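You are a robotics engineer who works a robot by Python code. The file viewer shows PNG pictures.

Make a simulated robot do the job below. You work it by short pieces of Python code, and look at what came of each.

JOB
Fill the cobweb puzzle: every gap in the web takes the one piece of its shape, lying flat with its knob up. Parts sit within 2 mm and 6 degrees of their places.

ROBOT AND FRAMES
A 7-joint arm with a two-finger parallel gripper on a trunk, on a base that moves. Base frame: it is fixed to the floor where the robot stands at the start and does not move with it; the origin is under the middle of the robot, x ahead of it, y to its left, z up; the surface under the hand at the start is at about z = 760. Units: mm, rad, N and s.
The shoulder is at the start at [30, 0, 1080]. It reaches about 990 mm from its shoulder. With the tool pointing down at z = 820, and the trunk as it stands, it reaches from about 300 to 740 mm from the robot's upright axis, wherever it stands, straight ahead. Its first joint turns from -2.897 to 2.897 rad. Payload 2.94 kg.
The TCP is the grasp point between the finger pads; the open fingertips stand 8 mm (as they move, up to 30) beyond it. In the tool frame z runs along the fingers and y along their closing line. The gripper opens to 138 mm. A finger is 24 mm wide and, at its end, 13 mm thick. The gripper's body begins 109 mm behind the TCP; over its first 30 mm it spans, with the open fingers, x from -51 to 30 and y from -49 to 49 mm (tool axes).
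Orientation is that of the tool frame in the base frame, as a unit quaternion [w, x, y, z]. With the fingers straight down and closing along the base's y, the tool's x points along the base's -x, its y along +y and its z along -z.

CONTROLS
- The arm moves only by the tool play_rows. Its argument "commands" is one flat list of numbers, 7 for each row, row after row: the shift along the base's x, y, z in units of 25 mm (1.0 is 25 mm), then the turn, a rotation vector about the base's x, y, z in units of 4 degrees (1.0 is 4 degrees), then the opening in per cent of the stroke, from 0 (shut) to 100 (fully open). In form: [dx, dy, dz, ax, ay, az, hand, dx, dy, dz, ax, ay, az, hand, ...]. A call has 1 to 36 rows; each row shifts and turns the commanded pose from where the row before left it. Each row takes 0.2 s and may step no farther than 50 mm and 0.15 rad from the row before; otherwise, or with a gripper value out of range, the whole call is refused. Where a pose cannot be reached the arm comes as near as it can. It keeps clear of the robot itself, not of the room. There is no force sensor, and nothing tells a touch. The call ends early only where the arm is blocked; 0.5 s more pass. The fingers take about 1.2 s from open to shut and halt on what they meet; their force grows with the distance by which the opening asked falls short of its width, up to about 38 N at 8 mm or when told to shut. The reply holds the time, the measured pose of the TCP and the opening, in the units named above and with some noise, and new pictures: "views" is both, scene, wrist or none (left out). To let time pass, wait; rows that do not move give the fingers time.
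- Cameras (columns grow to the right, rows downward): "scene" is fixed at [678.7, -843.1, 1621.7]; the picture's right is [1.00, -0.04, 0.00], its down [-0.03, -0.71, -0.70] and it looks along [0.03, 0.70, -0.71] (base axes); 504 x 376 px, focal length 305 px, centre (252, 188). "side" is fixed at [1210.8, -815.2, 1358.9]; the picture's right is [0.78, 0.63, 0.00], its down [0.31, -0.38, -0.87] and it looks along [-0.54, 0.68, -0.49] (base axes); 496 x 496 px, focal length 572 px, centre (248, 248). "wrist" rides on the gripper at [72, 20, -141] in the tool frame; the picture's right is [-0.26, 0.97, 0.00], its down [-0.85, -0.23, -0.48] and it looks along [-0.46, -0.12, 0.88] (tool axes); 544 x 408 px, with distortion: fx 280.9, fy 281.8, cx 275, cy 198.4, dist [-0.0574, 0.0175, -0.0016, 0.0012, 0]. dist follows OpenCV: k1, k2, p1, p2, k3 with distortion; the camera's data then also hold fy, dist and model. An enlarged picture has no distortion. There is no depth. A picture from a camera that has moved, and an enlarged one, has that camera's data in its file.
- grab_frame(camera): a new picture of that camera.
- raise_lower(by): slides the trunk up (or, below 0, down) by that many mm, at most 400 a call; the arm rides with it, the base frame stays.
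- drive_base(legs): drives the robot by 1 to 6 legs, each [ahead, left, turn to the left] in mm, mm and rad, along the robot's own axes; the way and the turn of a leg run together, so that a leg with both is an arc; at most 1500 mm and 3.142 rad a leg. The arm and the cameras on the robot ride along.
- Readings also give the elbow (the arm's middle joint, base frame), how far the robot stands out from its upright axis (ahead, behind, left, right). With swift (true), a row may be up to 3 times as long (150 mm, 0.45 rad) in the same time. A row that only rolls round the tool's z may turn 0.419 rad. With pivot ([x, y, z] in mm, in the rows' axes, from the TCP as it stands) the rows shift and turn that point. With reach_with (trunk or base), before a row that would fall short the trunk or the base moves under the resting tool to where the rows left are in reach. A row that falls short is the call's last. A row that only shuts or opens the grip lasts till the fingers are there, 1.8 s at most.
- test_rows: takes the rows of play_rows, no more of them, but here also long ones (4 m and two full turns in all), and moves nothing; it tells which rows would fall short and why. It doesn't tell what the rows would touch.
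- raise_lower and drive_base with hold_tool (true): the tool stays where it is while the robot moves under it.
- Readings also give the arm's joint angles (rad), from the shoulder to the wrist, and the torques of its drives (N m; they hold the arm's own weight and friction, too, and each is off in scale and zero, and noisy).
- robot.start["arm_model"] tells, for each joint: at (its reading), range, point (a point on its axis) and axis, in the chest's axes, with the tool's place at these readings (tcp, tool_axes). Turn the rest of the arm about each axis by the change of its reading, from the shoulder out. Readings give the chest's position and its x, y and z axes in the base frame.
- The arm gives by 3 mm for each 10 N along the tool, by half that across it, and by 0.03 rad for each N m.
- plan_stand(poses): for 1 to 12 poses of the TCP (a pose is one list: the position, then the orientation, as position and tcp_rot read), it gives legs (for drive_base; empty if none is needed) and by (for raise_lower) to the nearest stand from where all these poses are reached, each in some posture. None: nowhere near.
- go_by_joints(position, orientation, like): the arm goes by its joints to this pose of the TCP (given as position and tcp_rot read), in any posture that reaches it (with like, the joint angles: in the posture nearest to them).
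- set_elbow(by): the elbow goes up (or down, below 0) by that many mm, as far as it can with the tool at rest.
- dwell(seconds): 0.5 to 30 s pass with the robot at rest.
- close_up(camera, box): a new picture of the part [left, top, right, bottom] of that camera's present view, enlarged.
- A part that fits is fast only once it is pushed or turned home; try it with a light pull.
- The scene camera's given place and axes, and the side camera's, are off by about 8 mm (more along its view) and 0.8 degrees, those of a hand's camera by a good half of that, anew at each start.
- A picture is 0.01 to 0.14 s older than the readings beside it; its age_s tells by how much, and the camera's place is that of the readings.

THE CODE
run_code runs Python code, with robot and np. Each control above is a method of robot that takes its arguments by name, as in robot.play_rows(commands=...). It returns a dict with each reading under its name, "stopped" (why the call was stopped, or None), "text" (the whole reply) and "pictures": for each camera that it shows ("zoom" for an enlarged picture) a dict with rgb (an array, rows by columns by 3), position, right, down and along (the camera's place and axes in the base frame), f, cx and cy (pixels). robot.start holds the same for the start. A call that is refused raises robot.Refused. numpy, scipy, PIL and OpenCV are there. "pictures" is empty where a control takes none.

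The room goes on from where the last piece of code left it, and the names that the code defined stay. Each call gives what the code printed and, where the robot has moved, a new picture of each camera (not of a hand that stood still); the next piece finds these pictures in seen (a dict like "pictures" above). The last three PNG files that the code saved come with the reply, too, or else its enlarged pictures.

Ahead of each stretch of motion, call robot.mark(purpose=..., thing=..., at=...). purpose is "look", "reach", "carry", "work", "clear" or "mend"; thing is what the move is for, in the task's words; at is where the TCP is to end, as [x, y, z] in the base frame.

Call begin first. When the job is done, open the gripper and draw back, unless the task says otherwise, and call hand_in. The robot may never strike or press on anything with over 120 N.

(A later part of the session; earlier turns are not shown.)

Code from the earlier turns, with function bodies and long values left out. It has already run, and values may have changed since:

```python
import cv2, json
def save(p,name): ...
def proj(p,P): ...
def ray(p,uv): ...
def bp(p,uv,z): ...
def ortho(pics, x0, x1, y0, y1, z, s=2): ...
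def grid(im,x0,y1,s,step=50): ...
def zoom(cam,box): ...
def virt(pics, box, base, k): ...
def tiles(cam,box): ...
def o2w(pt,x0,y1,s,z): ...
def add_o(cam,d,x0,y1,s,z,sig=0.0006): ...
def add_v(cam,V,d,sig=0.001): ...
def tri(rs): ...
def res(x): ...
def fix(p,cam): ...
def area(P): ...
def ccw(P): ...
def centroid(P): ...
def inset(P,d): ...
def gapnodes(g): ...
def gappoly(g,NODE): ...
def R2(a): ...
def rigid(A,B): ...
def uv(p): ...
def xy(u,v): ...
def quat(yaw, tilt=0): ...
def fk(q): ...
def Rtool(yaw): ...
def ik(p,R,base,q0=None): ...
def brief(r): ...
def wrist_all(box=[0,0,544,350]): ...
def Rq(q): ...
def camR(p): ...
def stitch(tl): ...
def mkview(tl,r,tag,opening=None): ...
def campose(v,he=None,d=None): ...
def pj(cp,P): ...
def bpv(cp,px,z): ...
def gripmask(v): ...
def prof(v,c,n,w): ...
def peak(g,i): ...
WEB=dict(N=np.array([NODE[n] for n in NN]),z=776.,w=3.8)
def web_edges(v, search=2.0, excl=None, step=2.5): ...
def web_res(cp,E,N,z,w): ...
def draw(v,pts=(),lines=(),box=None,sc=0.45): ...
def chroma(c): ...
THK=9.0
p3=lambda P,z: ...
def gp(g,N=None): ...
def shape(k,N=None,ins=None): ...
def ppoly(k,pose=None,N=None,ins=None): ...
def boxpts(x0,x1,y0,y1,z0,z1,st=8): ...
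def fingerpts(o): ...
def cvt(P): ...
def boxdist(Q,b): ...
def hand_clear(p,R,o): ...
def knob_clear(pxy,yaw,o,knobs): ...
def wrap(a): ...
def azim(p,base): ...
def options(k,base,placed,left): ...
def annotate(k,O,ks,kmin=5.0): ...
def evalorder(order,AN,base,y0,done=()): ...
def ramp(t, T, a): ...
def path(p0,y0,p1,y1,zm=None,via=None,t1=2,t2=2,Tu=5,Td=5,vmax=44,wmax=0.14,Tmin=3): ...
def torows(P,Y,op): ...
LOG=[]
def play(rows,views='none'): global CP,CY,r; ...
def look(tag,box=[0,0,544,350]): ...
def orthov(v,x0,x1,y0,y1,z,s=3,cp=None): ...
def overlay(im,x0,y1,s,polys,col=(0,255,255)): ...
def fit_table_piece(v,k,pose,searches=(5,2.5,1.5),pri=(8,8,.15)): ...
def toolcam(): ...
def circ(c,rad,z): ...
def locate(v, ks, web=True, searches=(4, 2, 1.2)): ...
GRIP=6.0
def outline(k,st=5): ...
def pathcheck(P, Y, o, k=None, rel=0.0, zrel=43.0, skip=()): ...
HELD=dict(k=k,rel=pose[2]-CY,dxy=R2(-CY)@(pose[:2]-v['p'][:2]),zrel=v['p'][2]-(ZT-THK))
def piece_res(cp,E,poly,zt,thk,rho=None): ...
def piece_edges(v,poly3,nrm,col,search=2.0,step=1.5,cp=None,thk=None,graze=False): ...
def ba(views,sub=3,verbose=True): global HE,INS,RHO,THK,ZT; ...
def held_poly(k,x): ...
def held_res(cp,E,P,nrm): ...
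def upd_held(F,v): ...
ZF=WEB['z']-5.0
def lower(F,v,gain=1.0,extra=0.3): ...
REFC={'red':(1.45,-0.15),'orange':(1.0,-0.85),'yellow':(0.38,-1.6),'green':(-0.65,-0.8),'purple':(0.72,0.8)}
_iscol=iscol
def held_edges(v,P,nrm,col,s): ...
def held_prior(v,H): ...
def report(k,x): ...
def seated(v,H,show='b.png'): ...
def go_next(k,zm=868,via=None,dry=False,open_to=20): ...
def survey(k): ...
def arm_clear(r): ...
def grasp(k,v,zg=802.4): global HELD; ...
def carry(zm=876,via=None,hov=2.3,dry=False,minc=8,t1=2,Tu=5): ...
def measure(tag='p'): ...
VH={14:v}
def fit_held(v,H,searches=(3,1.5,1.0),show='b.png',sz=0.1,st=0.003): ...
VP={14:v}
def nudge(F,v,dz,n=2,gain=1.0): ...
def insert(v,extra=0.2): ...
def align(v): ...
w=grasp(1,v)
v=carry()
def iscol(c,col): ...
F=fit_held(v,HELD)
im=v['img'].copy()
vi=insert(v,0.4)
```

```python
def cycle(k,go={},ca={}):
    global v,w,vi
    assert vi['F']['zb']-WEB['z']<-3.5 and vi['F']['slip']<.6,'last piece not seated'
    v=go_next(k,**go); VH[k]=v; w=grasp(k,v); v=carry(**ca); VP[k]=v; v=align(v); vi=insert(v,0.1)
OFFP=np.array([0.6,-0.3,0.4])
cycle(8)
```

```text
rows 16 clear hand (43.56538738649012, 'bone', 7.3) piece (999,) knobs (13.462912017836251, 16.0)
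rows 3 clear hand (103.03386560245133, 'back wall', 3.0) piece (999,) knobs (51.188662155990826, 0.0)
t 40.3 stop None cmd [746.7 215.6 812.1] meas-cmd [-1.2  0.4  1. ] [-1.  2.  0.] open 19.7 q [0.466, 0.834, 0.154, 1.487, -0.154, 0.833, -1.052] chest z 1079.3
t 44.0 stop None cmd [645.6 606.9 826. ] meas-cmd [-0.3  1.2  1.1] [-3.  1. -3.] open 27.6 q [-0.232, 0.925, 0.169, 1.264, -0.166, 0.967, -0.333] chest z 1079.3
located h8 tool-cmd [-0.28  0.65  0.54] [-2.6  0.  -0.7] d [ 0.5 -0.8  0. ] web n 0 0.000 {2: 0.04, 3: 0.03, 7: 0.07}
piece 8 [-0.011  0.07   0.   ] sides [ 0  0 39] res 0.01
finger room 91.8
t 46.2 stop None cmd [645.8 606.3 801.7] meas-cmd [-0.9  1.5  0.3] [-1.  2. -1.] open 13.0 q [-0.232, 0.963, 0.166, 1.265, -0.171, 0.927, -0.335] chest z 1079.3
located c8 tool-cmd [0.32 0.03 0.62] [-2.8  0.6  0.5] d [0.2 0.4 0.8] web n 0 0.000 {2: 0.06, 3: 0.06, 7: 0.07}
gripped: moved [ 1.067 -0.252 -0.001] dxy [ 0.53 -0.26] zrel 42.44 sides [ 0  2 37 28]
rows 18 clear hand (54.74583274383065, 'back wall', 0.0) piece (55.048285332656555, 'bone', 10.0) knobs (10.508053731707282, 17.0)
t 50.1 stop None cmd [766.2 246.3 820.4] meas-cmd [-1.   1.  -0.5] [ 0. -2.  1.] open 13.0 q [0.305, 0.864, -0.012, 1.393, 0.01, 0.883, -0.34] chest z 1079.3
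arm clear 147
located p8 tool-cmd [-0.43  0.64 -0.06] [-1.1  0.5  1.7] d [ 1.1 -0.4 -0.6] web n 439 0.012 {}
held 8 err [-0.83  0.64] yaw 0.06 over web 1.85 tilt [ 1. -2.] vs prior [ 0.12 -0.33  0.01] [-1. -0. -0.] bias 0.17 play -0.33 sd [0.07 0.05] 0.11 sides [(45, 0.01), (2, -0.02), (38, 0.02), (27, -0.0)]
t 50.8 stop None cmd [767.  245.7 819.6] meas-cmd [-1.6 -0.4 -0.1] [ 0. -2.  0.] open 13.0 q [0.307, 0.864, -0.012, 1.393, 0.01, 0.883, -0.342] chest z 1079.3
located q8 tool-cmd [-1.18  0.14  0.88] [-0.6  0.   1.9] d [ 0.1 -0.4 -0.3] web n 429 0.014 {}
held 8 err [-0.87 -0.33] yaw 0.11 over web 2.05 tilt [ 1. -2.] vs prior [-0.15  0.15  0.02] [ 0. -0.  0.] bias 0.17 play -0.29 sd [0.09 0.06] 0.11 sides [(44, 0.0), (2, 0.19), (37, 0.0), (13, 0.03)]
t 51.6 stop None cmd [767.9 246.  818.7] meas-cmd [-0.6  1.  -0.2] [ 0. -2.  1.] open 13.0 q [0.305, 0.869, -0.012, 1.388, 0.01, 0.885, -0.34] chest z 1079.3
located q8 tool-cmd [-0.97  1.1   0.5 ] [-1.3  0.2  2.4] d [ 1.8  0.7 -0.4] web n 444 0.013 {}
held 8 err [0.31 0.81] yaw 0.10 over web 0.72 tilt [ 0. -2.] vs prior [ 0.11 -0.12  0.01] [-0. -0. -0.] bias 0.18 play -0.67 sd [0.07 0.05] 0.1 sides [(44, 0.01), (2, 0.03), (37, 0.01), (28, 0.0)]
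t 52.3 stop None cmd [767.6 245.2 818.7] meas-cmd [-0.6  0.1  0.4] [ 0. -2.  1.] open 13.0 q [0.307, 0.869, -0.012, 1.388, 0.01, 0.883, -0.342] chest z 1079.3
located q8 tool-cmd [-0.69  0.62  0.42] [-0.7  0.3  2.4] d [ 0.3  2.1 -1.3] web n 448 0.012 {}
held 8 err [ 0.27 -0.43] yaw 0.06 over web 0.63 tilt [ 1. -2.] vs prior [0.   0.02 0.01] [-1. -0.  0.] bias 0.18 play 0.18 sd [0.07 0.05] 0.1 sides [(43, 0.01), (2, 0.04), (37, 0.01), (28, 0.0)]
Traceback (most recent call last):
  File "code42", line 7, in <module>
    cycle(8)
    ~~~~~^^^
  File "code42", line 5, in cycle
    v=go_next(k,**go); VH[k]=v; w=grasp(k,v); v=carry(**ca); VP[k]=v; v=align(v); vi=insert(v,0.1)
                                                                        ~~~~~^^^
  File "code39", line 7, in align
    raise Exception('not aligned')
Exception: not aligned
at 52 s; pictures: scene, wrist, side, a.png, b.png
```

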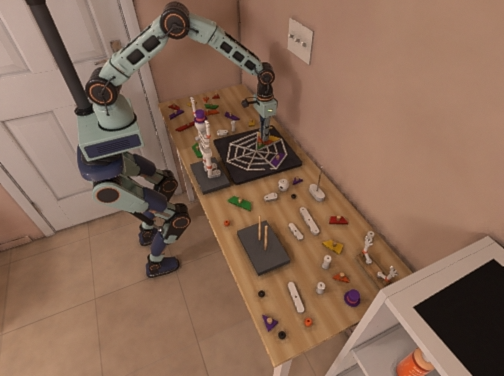

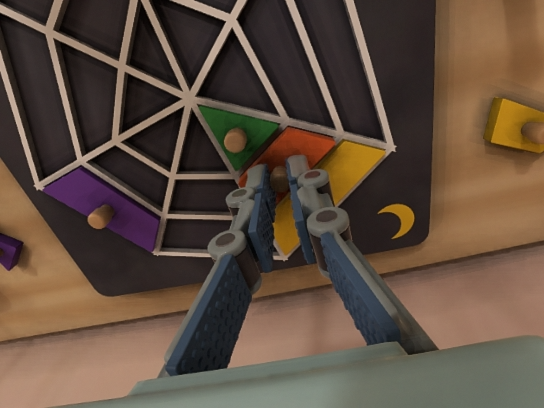

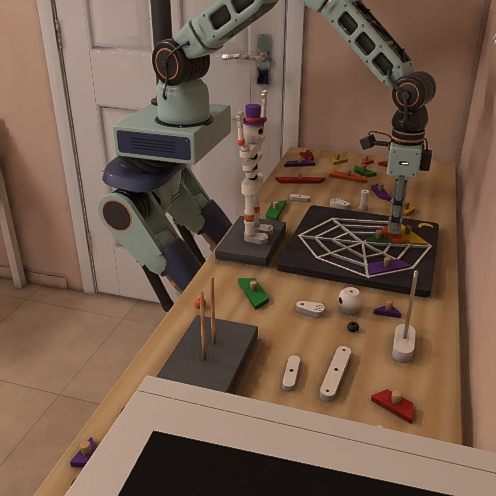

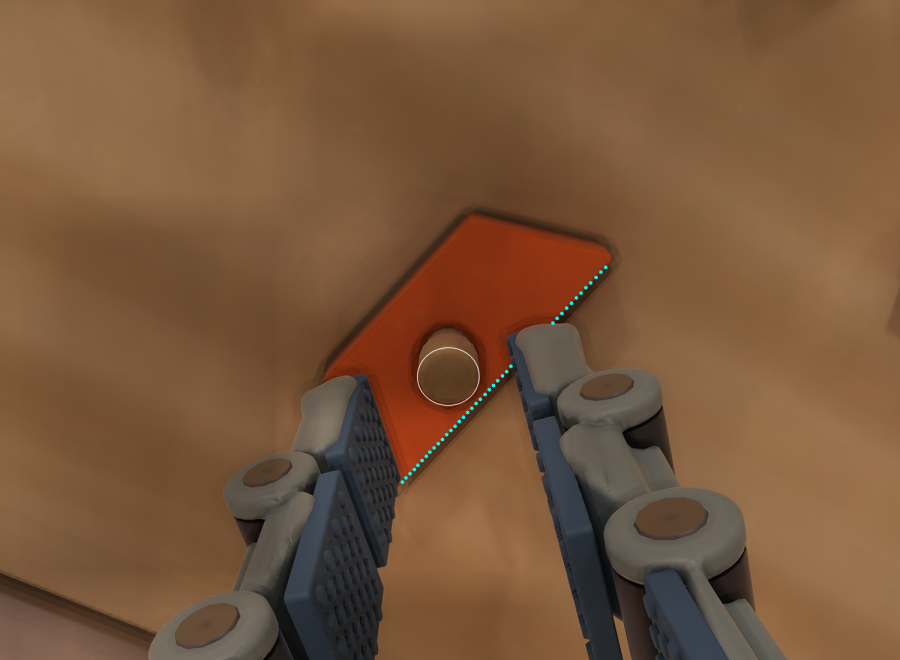

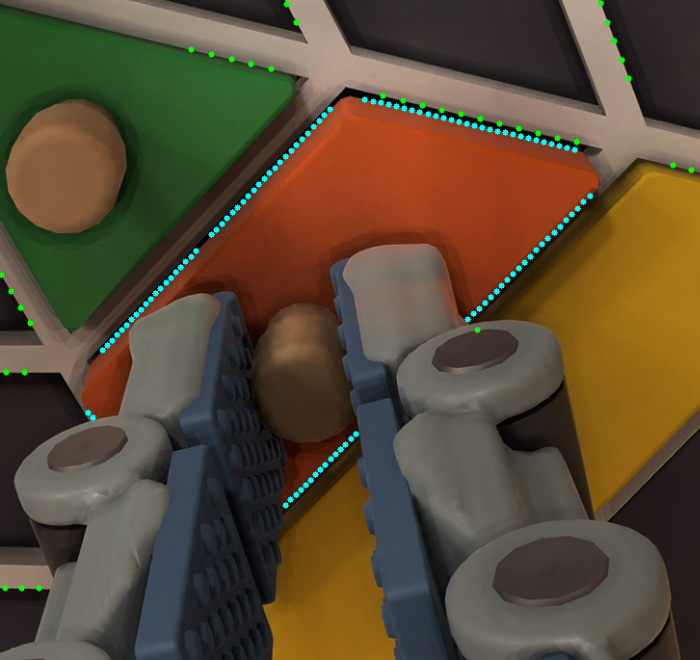

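```python
v=VP[8]=measure('q')
def insert(v,extra=0.1,gain=0.5):
    play(lower(v['F'],v,gain,extra)); w=look('i%d'%HELD['k']); locate(w,[]); w['F']=seated(w,HELD); return w
def lower(F,v,gain=1.0,extra=0.3):
    h=F['zb']-WEB['z']; d1=-max(h-0.6,0.3); rest=ZF-extra-F['zb']-d1
    a=nudge(F,v,d1,n=1,gain=gain); g=GRIP/1.38
    return np.vstack([a,[[0,0,rest*f/25,0,0,0,g] for f in (0.25,0.4,0.35)]])
vi=insert(v,0.1,0.3)
```

```text
located q8 tool-cmd [-0.69  0.62  0.42] [-0.7  0.3  2.4] d [ 0.3  2.1 -1.3] web n 449 0.012 {}
held 8 err [ 0.27 -0.44] yaw 0.07 over web 0.63 tilt [ 1. -2.] vs prior [ 0.   -0.01  0.01] [ 0. -0. -0.] bias 0.18 play 0.17 sd [0.07 0.05] 0.1 sides [(43, 0.0), (2, 0.08), (37, 0.01), (28, 0.0)]
t 53.5 stop None cmd [767.5 245.3 812.9] meas-cmd [-0.3 -0.1  1.5] [ 0. -2.  0.] open 13.0 q [0.307, 0.878, -0.012, 1.388, 0.01, 0.876, -0.342] chest z 1079.3
located i8 tool-cmd [-0.54  0.68  1.38] [-1.   0.6  1.7] d [ 1.   1.2 -0.5] web n 439 0.011 {}
seated? 8 err [ 0.34 -0.25] yaw 0.06 over web -4.15 play 0.23 slip [(2, [0.22, 0.3]), (38, [0.17, 0.18])]
at 53 s; pictures: scene, wrist, side, b.png
```

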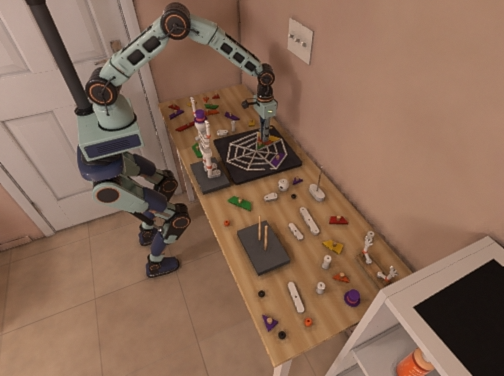

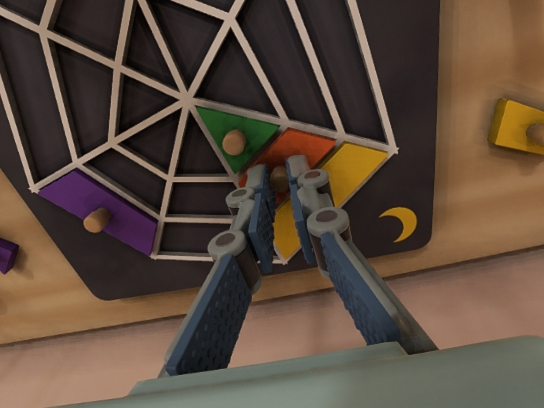

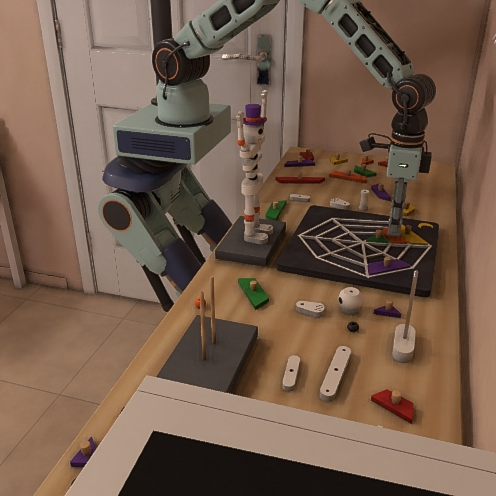

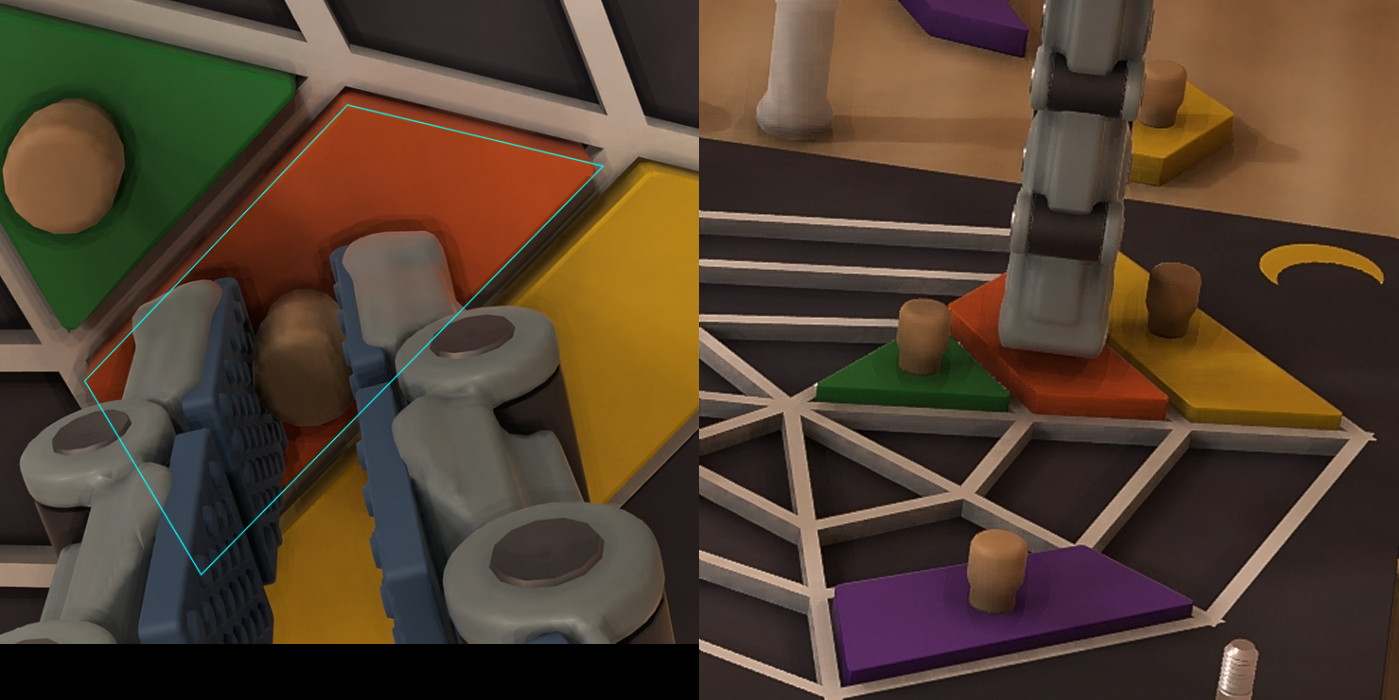

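```python
def align(v):
    for i in range(3):
        F=v['F']; assert F is not None and np.linalg.norm(F['err'][:2])<5 and abs(F['err'][2])<.1 and F['sd'][:2].max()<.3,'odd fit'
        if F['play']>(0.1 if i==0 else 0.0): return v
        e=np.linalg.norm(F['err'][:2])
        play(nudge(F,v,-max(F['zb']-WEB['z']-1.0,0.0),gain=max(0.55,1-0.3/max(e,.1)))); v=measure('q')
    assert v['F']['play']>0,'not aligned'
    return v
def cycle(k,go={},ca={}):
    global v,w,vi
    assert vi['F']['zb']-WEB['z']<-3.5 and vi['F']['slip']<.6,'last piece not seated'
    v=go_next(k,**go); VH[k]=v; w=grasp(k,v); v=carry(**ca); VP[k]=v; v=align(v); vi=insert(v,0.7,0.4)
OFFP=np.array([0.3,0.1,0.3])
cycle(13)
```

```text
rows 15 clear hand (29.489873805180316, 'bone', 7.0) piece (999,) knobs (10.702247161191654, 0.0)
rows 3 clear hand (92.00828716591354, 'back wall', 0.0) piece (999,) knobs (10.746437592754425, 0.0)
t 54.0 stop None cmd [767.5 245.3 812.9] meas-cmd [-0.2 -0.1  1.4] [ 0. -2.  0.] open 19.5 q [0.307, 0.878, -0.012, 1.388, 0.01, 0.874, -0.342] chest z 1079.3
t 57.3 stop None cmd [411.8 408.7 826. ] meas-cmd [-0.3  2.5  0.8] [ 0.  0. -3.] open 27.5 q [-0.267, 0.318, 0.068, 2.443, -0.058, 0.38, 0.319] chest z 1079.3
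located h13 tool-cmd [-0.81  1.21  1.2 ] [-0.6  1.6  0.3] d [-0.2 -0.1 -0.4] web n 209 0.028 {3: 0.05, 4: 0.04, 5: 0.07, 6: 0.04, 7: 0.06, 9: 0.03, 11: 0.03, 15: 0.07}
piece 13 [-0.023  0.006  0.003] sides [68  9  0 17] res 0.01
finger room 92.7
t 59.2 stop None cmd [412.6 407.5 801. ] meas-cmd [0.1 2.6 0.2] [ 0.  0. -3.] open 13.5 q [-0.274, 0.398, 0.056, 2.447, -0.07, 0.298, 0.325] chest z 1079.3
located c13 tool-cmd [-0.55  0.99  1.3 ] [ 0.2  1.8 -0.1] d [-0.7 -1.1 -1.1] web n 0 0.000 {3: 0.02, 4: 0.03, 5: 0.06, 6: 0.04, 7: 0.03, 9: 0.03, 11: 0.02, 15: 0.02}
gripped: moved [ 0.208 -0.823 -0.   ] dxy [-0.31 -0.53] zrel 42.46 sides [72  0  0 25]
rows 16 clear hand (41.193761259272094, 'bone', 9.3) piece (23.542687623925076, 'bone', 8.3) knobs (42.64845713526044, 13.7)
t 62.8 stop None cmd [686.4 267.7 820.5] meas-cmd [-1.1 -0.1 -0.7] [-0.  2.  1.] open 13.5 q [0.236, 0.693, -0.037, 1.737, 0.035, 0.714, -0.26] chest z 1079.3
arm clear 134
located p13 tool-cmd [-0.79  0.62  0.52] [-1.2  2.2  3.7] d [0.5 0.5 0.7] web n 619 0.013 {}
held 13 err [-1.11  0.5 ] yaw 0.21 over web 2.52 tilt [-2.  0.] vs prior [0.   0.05 0.  ] [-0.  0.  0.] bias 0.04 play -0.96 sd [0.07 0.05] 0.06 sides [(67, 0.01), (59, -0.0), (25, 0.0)]
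t 63.5 stop None cmd [687.2 267.3 819. ] meas-cmd [-0.8  1.3  1.9] [-0.  2.  2.] open 13.5 q [0.236, 0.698, -0.037, 1.731, 0.035, 0.714, -0.26] chest z 1079.3
located q13 tool-cmd [-0.42  1.07  0.76] [-1.1  2.3  4.7] d [1.1 0.1 1.5] web n 606 0.013 {}
held 13 err [0.05 0.62] yaw 0.15 over web 1.24 tilt [-2.  2.] vs prior [-0.04  0.05  0.01] [-1. -0.  1.] bias 0.10 play -0.37 sd [0.07 0.05] 0.06 sides [(65, 0.0), (57, 0.01), (25, -0.0)]
t 64.0 stop None cmd [687.2 266.9 818.7] meas-cmd [-1.   1.6  2.2] [-0.  2.  1.] open 13.5 q [0.236, 0.696, -0.037, 1.731, 0.035, 0.714, -0.26] chest z 1079.3
located q13 tool-cmd [-0.57  1.37  0.97] [-1.1  2.2  3.9] d [1.1 0.1 1.4] web n 602 0.014 {}
held 13 err [-0.13  0.54] yaw 0.15 over web 1.22 tilt [-2.  2.] vs prior [ 0.   -0.04  0.  ] [ 0. -1.  1.] bias 0.07 play -0.40 sd [0.07 0.05] 0.06 sides [(64, 0.0), (61, -0.01), (25, -0.0)]
t 64.8 stop None cmd [687.2 266.6 818.5] meas-cmd [-1.6  2.2 -0.6] [-0.  2.  1.] open 13.5 q [0.236, 0.696, -0.037, 1.737, 0.035, 0.709, -0.26] chest z 1079.3
located q13 tool-cmd [-1.74  1.4   0.02] [-1.2  2.3  3.6] d [ 1.2 -0.2 -0.2] web n 609 0.013 {}
held 13 err [-1.19  0.3 ] yaw 0.20 over web 0.05 tilt [-1.  1.] vs prior [0.03 0.02 0.  ] [1. 0. 0.] bias 0.07 play -0.81 sd [0.07 0.05] 0.06 sides [(65, 0.01), (61, 0.0), (24, -0.0)]
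Traceback (most recent call last):
  File "code44", line 15, in <module>
    cycle(13)
    ~~~~~^^^^
  File "code44", line 13, in cycle
    v=go_next(k,**go); VH[k]=v; w=grasp(k,v); v=carry(**ca); VP[k]=v; v=align(v); vi=insert(v,0.7,0.4)
                                                                        ~~~~~^^^
  File "code44", line 8, in align
    assert v['F']['play']>0,'not aligned'
           ^^^^^^^^^^^^^^^^
AssertionError: not aligned
at 65 s; pictures: scene, wrist, side, a.png, b.png
```

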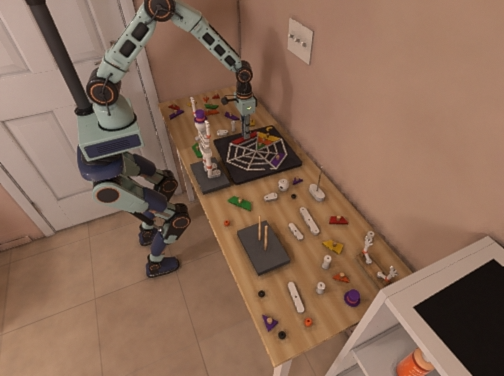

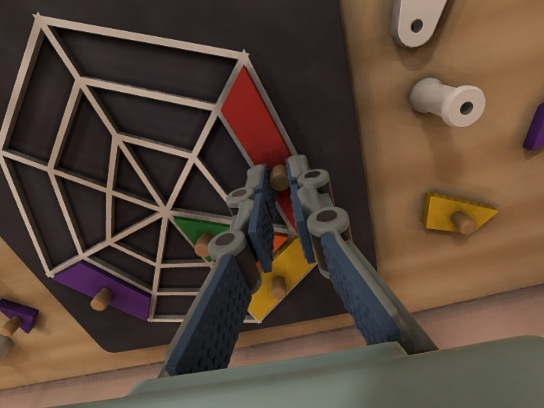

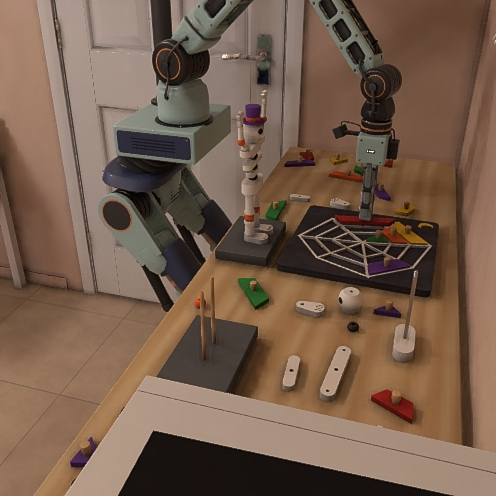

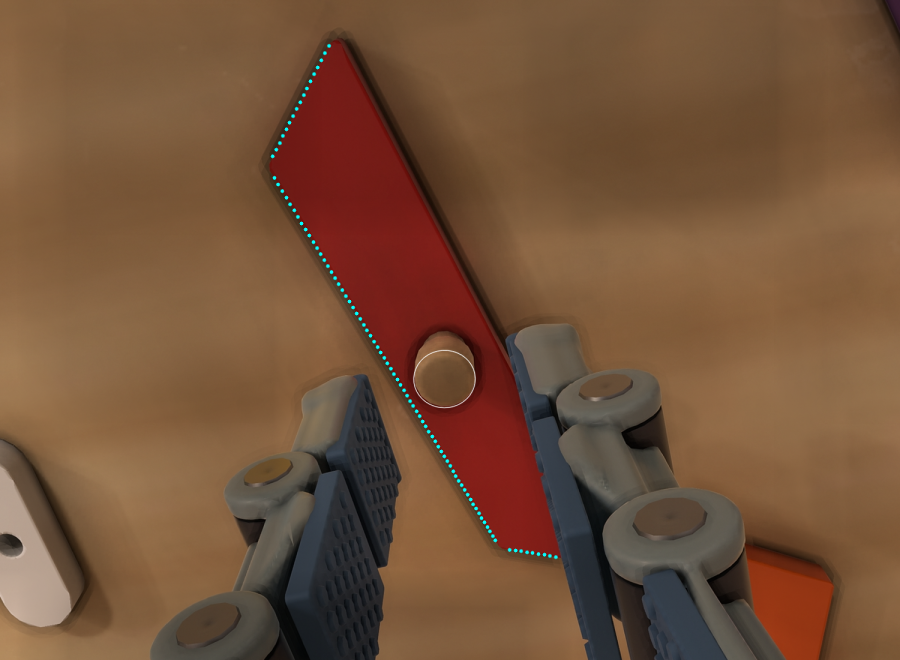

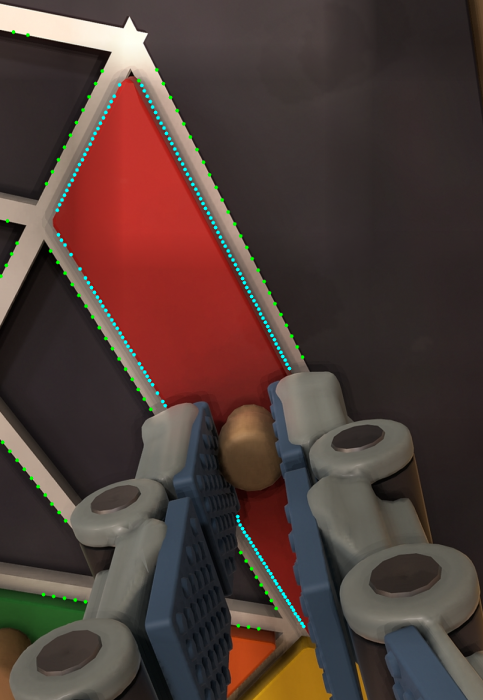

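```python
vis={13.2:(0.45,-1.36,-0.03,-5.9,2.1,-3.9),14.1:(0.52,-0.96,0.45,2.3,2.2,-1.5),15.1:(1.11,-0.47,1.47,-2.3,3.5,2.9),19.6:(1.67,-0.8,1.16,1.6,1.5,-2.8),21.9:(0.95,-1.55,0.69,1.8,1.8,-3.2),
25.7:(0.67,0.89,0.24,1.6,0.6,4.1),26.4:(0.65,0.86,0.18,1.6,0.1,-1.6),27.6:(0.42,0.95,1.21,1.9,0.3,2.3),32.0:(-1.01,0.36,0.89,0.3,-1.6,0.1),34.1:(-0.95,0.85,0.56,1.3,-1.8,0.1),38.6:(0.67,-0.4,0.53,-1.9,3,-2),39.7:(0.44,0.18,1.57,-1.9,2.9,0.4),
44.0:(-0.28,0.65,0.54,-2.6,0,-0.7),46.2:(0.32,0.03,0.62,-2.8,0.6,0.5),50.1:(-0.43,0.64,-0.06,-1.1,0.5,1.7),50.8:(-1.18,0.14,0.88,-0.6,0,1.9),51.6:(-0.97,1.1,0.5,-1.3,0.2,2.4),52.3:(-0.69,0.62,0.42,-0.7,0.3,2.4),53.5:(-0.54,0.68,1.38,-1,0.6,1.7),
57.3:(-0.81,1.21,1.2,-0.6,1.6,0.3),59.2:(-0.55,0.99,1.3,0.2,1.8,-0.1),62.8:(-0.79,0.62,0.52,-1.2,2.2,3.7),63.5:(-0.42,1.07,0.76,-1.1,2.3,4.7),64.0:(-0.57,1.37,0.97,-1.1,2.2,3.9),64.8:(-1.74,1.4,0.02,-1.2,2.3,3.6)}
for L in LOG:
    t=L['r']['clock']
    if t in vis:
        e=np.array(vis[t]); a=L['CP']+e[:3]
        print(t,'cmd',L['CP'].round(2),'%.2f'%np.degrees(L['CY']),'uv',uv(L['CP']).round(2),'| act',a.round(2),'%.2f'%np.degrees(L['CY']+e[5]/1e3),uv(a).round(2),e[3:5],'| q',np.degrees(L['r']['joint angles']).round(1).tolist(),L['r']['position'],L['r']['tcp_rot'])
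```

```text
13.2 cmd [813.86 117.53 821.27] 69.68 uv [ 800.63 -187.53] | act [814.31 116.17 821.24] 69.46 [ 800.55 -188.96] [-5.9  2.1] | q [33.7, 58.3, 7.9, 62.3, -8.0, 59.8, -73.6] [814.1, 116.6, 821.0] [-0.003, -0.569, 0.822, -0.002]
14.1 cmd [814.76 120.35 820.27] 69.06 uv [ 802.5  -185.24] | act [815.28 119.39 820.72] 68.97 [ 802.64 -186.32] [2.3 2.2] | q [33.7, 58.5, 8.0, 62.0, -7.7, 60.0, -73.2] [813.8, 120.1, 821.7] [0.002, -0.567, 0.824, 0.002]
15.1 cmd [814.74 119.8  813.12] 68.97 uv [ 802.28 -185.74] | act [815.85 119.33 814.59] 69.13 [ 803.14 -186.59] [-2.3  3.5] | q [33.5, 59.3, 7.9, 61.7, -7.9, 59.7, -73.2] [814.8, 120.0, 815.0] [-0.001, -0.567, 0.824, 0.0]
19.6 cmd [425.79 379.2  826.  ] 79.19 uv [534.8 197.7] | act [427.46 378.4  827.16] 79.03 [536.06 196.34] [1.6 1.5] | q [1.7, 18.2, 15.2, 141.1, -12.3, 21.7, -33.3] [427.3, 380.6, 827.3] [0.0, -0.635, 0.772, 0.002]
21.9 cmd [424.18 380.02 801.04] 79.19 uv [533.59 199.05] | act [425.13 378.47 801.73] 79.00 [533.91 197.26] [1.8 1.8] | q [-1.6, 22.7, 11.9, 141.6, -15.4, 16.7, -30.1] [425.8, 380.4, 800.9] [0.0, -0.635, 0.772, 0.002]
25.7 cmd [786.35 275.48 820.  ] 5.85 uv [832.65 -30.44] | act [787.02 276.37 820.24] 6.09 [833.6  -29.85] [1.6 0.6] | q [13.8, 53.1, -2.8, 72.8, 2.9, 54.2, -1.8] [786.6, 275.5, 819.9] [0.001, -0.054, 0.999, 0.002]
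26.4 cmd [786.29 273.92 818.66] 5.70 uv [832.03 -31.86] | act [786.94 274.78 818.84] 5.60 [832.95 -31.3 ] [1.6 0.1] | q [13.9, 53.2, -2.9, 72.9, 3.0, 54.0, -1.5] [786.0, 274.8, 818.8] [0.001, -0.049, 0.999, 0.001]
27.6 cmd [786.31 273.96 812.52] 5.96 uv [832.06 -31.83] | act [786.73 274.91 813.73] 6.09 [832.8 -31.1] [1.9 0.3] | q [13.9, 53.6, -2.8, 72.9, 2.9, 53.5, -2.0] [787.2, 273.4, 814.2] [0.001, -0.053, 0.999, 0.001]
32.0 cmd [624.47 713.01 826.  ] 8.36 uv [841.58 436.  ] | act [623.46 713.37 826.89] 8.37 [840.77 436.71] [ 0.3 -1.6] | q [-27.7, 63.3, -1.6, 51.0, 1.4, 65.6, 39.4] [622.7, 712.7, 825.9] [0.002, -0.072, 0.997, 0.0]
34.1 cmd [625.48 712.65 801.31] 8.36 uv [842.39 435.3 ] | act [624.53 713.5  801.87] 8.37 [841.81 436.44] [ 1.3 -1.8] | q [-27.6, 65.5, -1.5, 50.8, 1.5, 63.6, 39.4] [624.3, 713.5, 801.2] [0.002, -0.072, 0.997, 0.0]
38.6 cmd [746.78 215.57 820.16] 67.00 uv [773.95 -71.78] | act [747.45 215.17 820.69] 66.88 [774.43 -72.4 ] [-1.9  3. ] | q [26.8, 47.2, 8.9, 85.0, -8.7, 48.5, -60.5] [746.9, 216.6, 819.5] [-0.001, -0.551, 0.834, 0.0]
39.7 cmd [746.67 215.56 812.13] 66.83 uv [773.85 -71.75] | act [747.11 215.74 813.7 ] 66.85 [774.32 -71.74] [-1.9  2.9] | q [26.7, 47.8, 8.8, 85.2, -8.8, 47.8, -60.3] [745.7, 216.0, 813.1] [-0.001, -0.551, 0.835, 0.0]
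44.0 cmd [645.55 606.9  826.  ] 65.28 uv [822.49 329.51] | act [645.27 607.55 826.54] 65.24 [822.47 330.21] [-2.6  0. ] | q [-13.3, 53.0, 9.7, 72.4, -9.5, 55.4, -19.1] [645.3, 608.1, 827.1] [-0.001, -0.538, 0.843, -0.001]
46.2 cmd [645.83 606.31 801.66] 65.28 uv [822.53 328.86] | act [646.15 606.34 802.28] 65.31 [822.84 328.78] [-2.8  0.6] | q [-13.3, 55.2, 9.5, 72.5, -9.8, 53.1, -19.2] [644.9, 607.8, 802.0] [-0.001, -0.539, 0.842, 0.0]
50.1 cmd [766.18 246.32 820.36] 22.46 uv [803.24 -50.23] | act [765.75 246.96 820.3 ] 22.55 [803.07 -49.47] [-1.1  0.5] | q [17.5, 49.5, -0.7, 79.8, 0.6, 50.6, -19.5] [765.2, 247.3, 819.9] [0.001, -0.195, 0.981, 0.0]
50.8 cmd [767.01 245.68 819.61] 22.46 uv [803.77 -51.12] | act [765.83 245.82 820.49] 22.57 [802.73 -50.56] [-0.6  0. ] | q [17.6, 49.5, -0.7, 79.8, 0.6, 50.6, -19.6] [765.4, 245.3, 819.5] [0.001, -0.195, 0.981, 0.0]
51.6 cmd [767.89 246.   818.67] 22.43 uv [804.71 -51.14] | act [766.92 247.1  819.17] 22.57 [804.2  -49.76] [-1.3  0.2] | q [17.5, 49.8, -0.7, 79.5, 0.6, 50.7, -19.5] [767.3, 247.0, 818.5] [0.001, -0.195, 0.981, 0.0]
52.3 cmd [767.58 245.2  818.67] 22.43 uv [804.12 -51.78] | act [766.89 245.82 819.09] 22.57 [803.71 -50.95] [-0.7  0.3] | q [17.6, 49.8, -0.7, 79.5, 0.6, 50.6, -19.6] [767.0, 245.3, 819.1] [0.001, -0.195, 0.981, 0.0]
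53.5 cmd [767.49 245.33 812.93] 22.46 uv [804.09 -51.63] | act [766.95 246.01 814.31] 22.56 [803.84 -50.8 ] [-1.   0.6] | q [17.6, 50.3, -0.7, 79.5, 0.6, 50.2, -19.6] [767.2, 245.2, 814.4] [0.001, -0.195, 0.981, 0.0]
57.3 cmd [411.76 408.65 826.  ] 25.26 uv [532.48 230.24] | act [410.95 409.86 827.2 ] 25.28 [532.17 231.66] [-0.6  1.6] | q [-15.3, 18.2, 3.9, 140.0, -3.3, 21.8, 18.3] [411.5, 411.2, 826.8] [0.0, -0.217, 0.976, 0.0]
59.2 cmd [412.55 407.45 801.  ] 25.26 uv [532.78 228.83] | act [412.   408.44 802.3 ] 25.26 [532.63 229.95] [0.2 1.8] | q [-15.7, 22.8, 3.2, 140.2, -4.0, 17.1, 18.6] [412.7, 410.1, 801.2] [0.0, -0.217, 0.976, 0.0]
62.8 cmd [686.37 267.65 820.48] 19.54 uv [736.71  -1.24] | act [685.58 268.27 821.  ] 19.75 [736.2   -0.38] [-1.2  2.2] | q [13.5, 39.7, -2.1, 99.5, 2.0, 40.9, -14.9] [685.3, 267.6, 819.8] [-0.001, -0.17, 0.985, 0.0]
63.5 cmd [687.21 267.27 818.96] 19.48 uv [737.35  -1.9 ] | act [686.79 268.34 819.72] 19.75 [737.35  -0.75] [-1.1  2.3] | q [13.5, 40.0, -2.1, 99.2, 2.0, 40.9, -14.9] [686.4, 268.6, 820.9] [-0.001, -0.17, 0.985, 0.0]
64.0 cmd [687.18 266.93 818.72] 19.52 uv [737.2   -2.21] | act [686.61 268.3  819.69] 19.75 [737.17  -0.72] [-1.1  2.2] | q [13.5, 39.9, -2.1, 99.2, 2.0, 40.9, -14.9] [686.2, 268.5, 820.9] [-0.001, -0.17, 0.985, 0.0]
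64.8 cmd [687.25 266.63 818.5 ] 19.53 uv [737.15  -2.51] | act [685.51 268.03 818.52] 19.74 [736.05  -0.57] [-1.2  2.3] | q [13.5, 39.9, -2.1, 99.5, 2.0, 40.6, -14.9] [685.6, 268.8, 817.9] [-0.001, -0.17, 0.985, 0.0]
at 65 s; pictures: none, as the robot has not moved
```

```python
g=GRIP/1.38
play([[0.65/25,-0.1/25,0.2/25,0,0,0,g],[0,0,0,0,0,0,g],[0,0,-1.4/25,0,0,0,g],[0,0,-1.6/25,0,0,0,g]])
vi=look('i13'); locate(vi,[]); vi['F']=seated(vi,HELD)
```

```text
t 65.9 stop None cmd [687.9 266.5 815.7] meas-cmd [-2.5  1.4 -0. ] [-0.  2.  1.] open 13.5 q [0.237, 0.702, -0.037, 1.733, 0.035, 0.709, -0.262] chest z 1079.3
located i13 tool-cmd [-1.38  1.09  1.22] [-1.1  2.4  3.7] d [0.6 1.5 0.3] web n 615 0.013 {}
seated? 13 err [-0.18 -0.11] yaw 0.20 over web -1.56 play 0.06 slip [(67, [0.07, 0.09]), (25, [0.06, 0.08])]
at 66 s; pictures: scene, wrist, side, b.png
```

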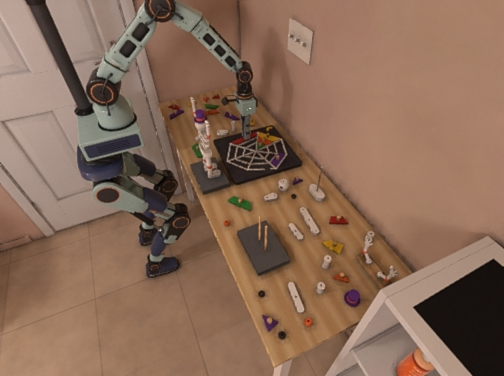

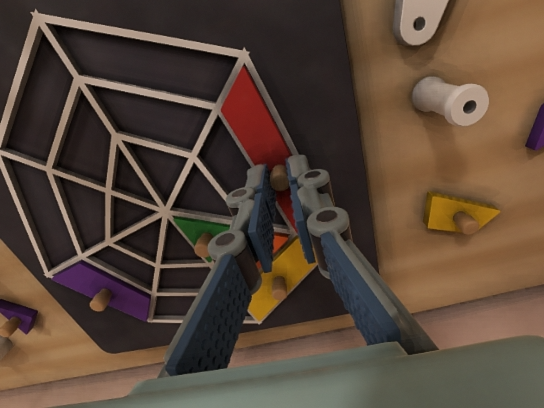

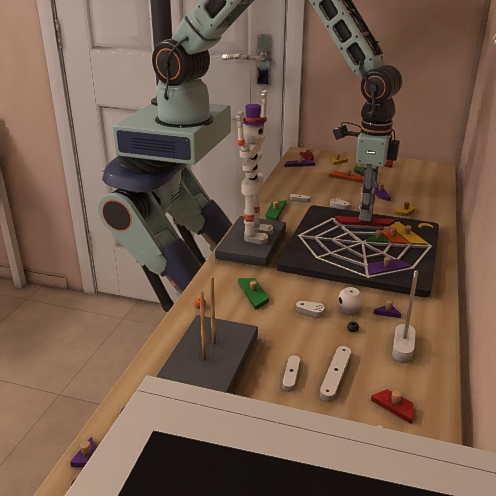

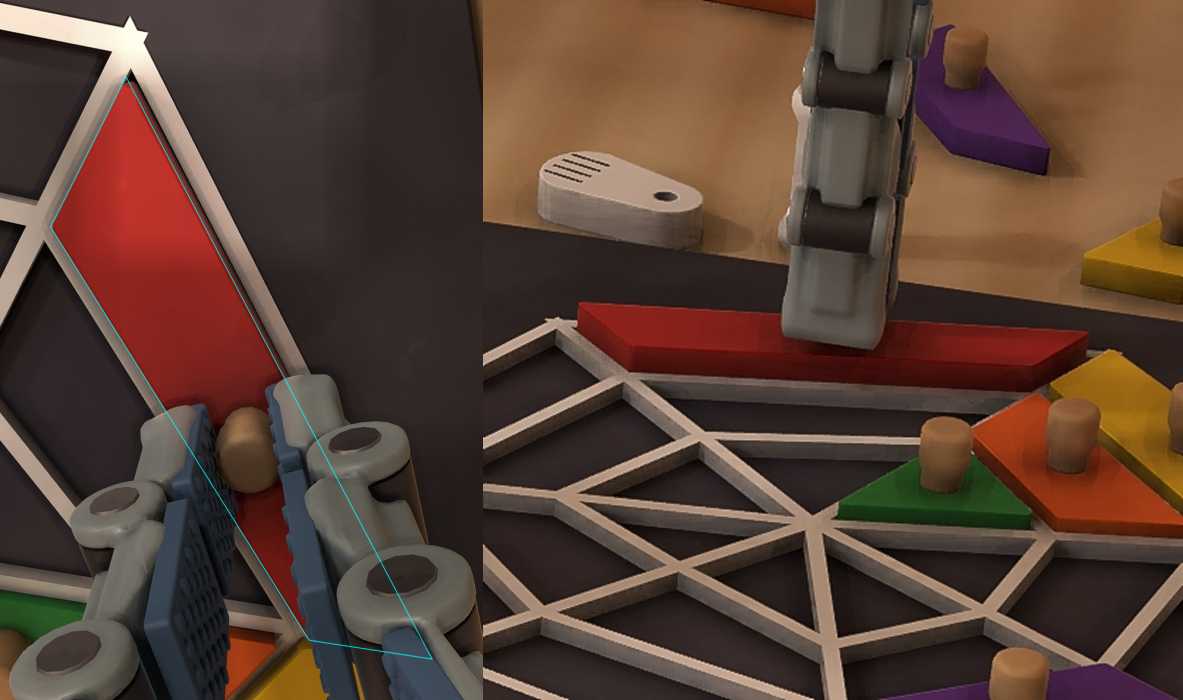

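```python
play([[0,0,-2.0/25,0,0,0,g],[0,0,-1.7/25,0,0,0,g]])
vi=look('i13'); locate(vi,[]); vi['F']=seated(vi,HELD,show='c.png')
def cpoly(k,x):
    # bottom outline with the corners cut, as the real pieces have them
    P,nrm=held_poly(k,x); B=P-nrm*THK; out=[]
    for i in range(len(B)):
        for j in (i-1,(i+1)%len(B)): e=B[j]-B[i]; out.append(B[i]+1.0*e/np.linalg.norm(e))
    return np.array(out)
def align(v):
    for i in range(3):
        F=v['F']; assert F is not None and np.linalg.norm(F['err'][:2])<5 and abs(F['err'][2])<.1 and F['sd'][:2].max()<.3,'odd fit'
        if F['play']>(0.0 if i==0 else -0.3): return v
        e=np.linalg.norm(F['err'][:2])
        play(nudge(F,v,-max(F['zb']-WEB['z']-1.4,0.0) if i==0 else 0,gain=max(0.8,1-0.2/max(e,.1)))); v=measure('q')
    assert v['F']['play']>-0.3,'not aligned'
    return v
def lower(F,v,gain=1.0,extra=0.3):
    h=F['zb']-WEB['z']; d1=-max(h-1.0,0.0); rest=ZF-extra-F['zb']-d1
    a=nudge(F,v,d1,n=1,gain=gain); g=GRIP/1.38
    return np.vstack([a,[[0,0,rest*f/25,0,0,0,g] for f in (0.15,0.25,0.35,0.25)]])
def cycle(k,go={},ca={}):
    global v,w,vi
    assert vi['F']['zb']-WEB['z']<-3.5 and vi['F']['slip']<.6,'last piece not seated'
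    v=go_next(k,**go); VH[k]=v; w=grasp(k,v); v=carry(**ca); VP[k]=v; v=align(v); vi=insert(v,0.7,0.6)
OFFP=np.array([-0.3,0.3,0.3])
cycle(5)
```

```text
t 66.5 stop None cmd [687.9 266.5 812. ] meas-cmd [-1.2  1.3  1. ] [-0.  2.  1.] open 13.5 q [0.237, 0.71, -0.035, 1.73, 0.035, 0.703, -0.262] chest z 1079.3
located i13 tool-cmd [-0.81  1.05  1.19] [-1.3  2.7  3.9] d [ 1.2 -0.1  0.2] web n 631 0.012 {}
seated? 13 err [ 0.38 -0.15] yaw 0.21 over web -5.29 play 0.15 slip [(72, [0.06, 0.1]), (20, [0.06, 0.21])]
rows 17 clear hand (28.5, 'bone', 5.3) piece (999,) knobs (13.462912017836235, 17.0)
rows 3 clear hand (59.455960424579416, 'bone', 0.0) piece (999,) knobs (46.091480288200835, 0.0)
t 67.1 stop None cmd [687.9 266.5 812. ] meas-cmd [-1.1  1.4  1. ] [-0.  2.  1.] open 19.7 q [0.237, 0.71, -0.037, 1.73, 0.035, 0.703, -0.262] chest z 1079.3
t 71.0 stop None cmd [324.3 579.8 826. ] meas-cmd [-1.2  1.   1.2] [-4.  1.  5.] open 27.5 q [-0.756, 0.469, 0.079, 2.15, -0.07, 0.529, 0.934] chest z 1079.3
located h5 tool-cmd [-1.81  0.85  1.98] [-4.9  2.2  2.9] d [-0.2  1.4  0.4] web n 0 0.000 {2: 0.11, 3: 0.08, 4: 0.04, 6: 0.05, 7: 0.05}
piece 5 [-0.302  0.206  0.003] sides [19  0  0  3] res 0.03
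finger room 33.3
t 73.2 stop None cmd [325.8 579.2 800.2] meas-cmd [-0.   1.9  0.1] [-5.  3.  5.] open 12.7 q [-0.757, 0.538, 0.068, 2.149, -0.079, 0.463, 0.935] chest z 1079.3
located c5 tool-cmd [-0.86  1.28  0.74] [-4.2  1.6  3.6] d [ 0.9 -0.4  0.5] web n 0 0.000 {3: 0.04, 4: 0.04, 6: 0.08, 7: 0.07, 9: 0.17}
gripped: moved [0.003 0.063 0.006] dxy [-1.01 -0.05] zrel 41.12 sides [16]
rows 23 clear hand (52.07220368042874, 'skel body', 16.3) piece (51.50468733416307, 'bone', 12.3) knobs (27.716270260573765, 0.0)
t 78.1 stop None cmd [737.5 118.3 819.1] meas-cmd [-2.7 -0.6  0.1] [-4.  0.  8.] open 12.7 q [0.546, 0.812, 0.014, 1.503, -0.019, 0.829, -1.077] chest z 1079.3
arm clear 96
located p5 tool-cmd [-1.57 -0.24  0.19] [-5.4  2.7  4.9] d [ 1.5  0.6 -0. ] web n 497 0.014 {}
held 5 err [-1.15 -0.67] yaw -0.05 over web 2.19 tilt [-1.  4.] vs prior [ 0.28 -0.08  0.01] [-6. -0. -0.] bias 0.07 play -0.41 sd [0.08 0.05] 0.12 sides [(13, 0.04), (25, 0.03), (47, -0.01)]
t 78.6 stop None cmd [738.5 118.8 818.3] meas-cmd [-1.9  2.   1.6] [-4.  0. -1.] open 12.7 q [0.545, 0.813, 0.014, 1.499, -0.019, 0.829, -1.073] chest z 1079.3
located q5 tool-cmd [-1.61  0.23  0.78] [-5.6  2.7  0.3] d [ 1.5  1.3 -0.2] web n 509 0.011 {}
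held 5 err [0.01 0.35] yaw -0.19 over web 2.00 tilt [-1.  4.] vs prior [ 0.23 -0.01  0.01] [-2. -0. -0.] bias 0.07 play 0.32 sd [0.07 0.05] 0.11 sides [(13, 0.02), (26, 0.0), (47, 0.01)]
t 79.8 stop None cmd [738.5 118.6 810.6] meas-cmd [-1.1  0.9  2.2] [-4. -0. -5.] open 12.7 q [0.545, 0.827, 0.014, 1.497, -0.019, 0.817, -1.075] chest z 1079.3
located i5 tool-cmd [-1.16  0.13  1.38] [-5.4  2.  -3.2] d [ 1.3 -1.   1. ] web n 497 0.012 {}
seated? 5 err [0.48 0.05] yaw -0.19 over web -5.11 play 0.09 slip [(16, [-0.73, 0.14])]
at 80 s; pictures: scene, wrist, side, c.png, a.png, b.png
```

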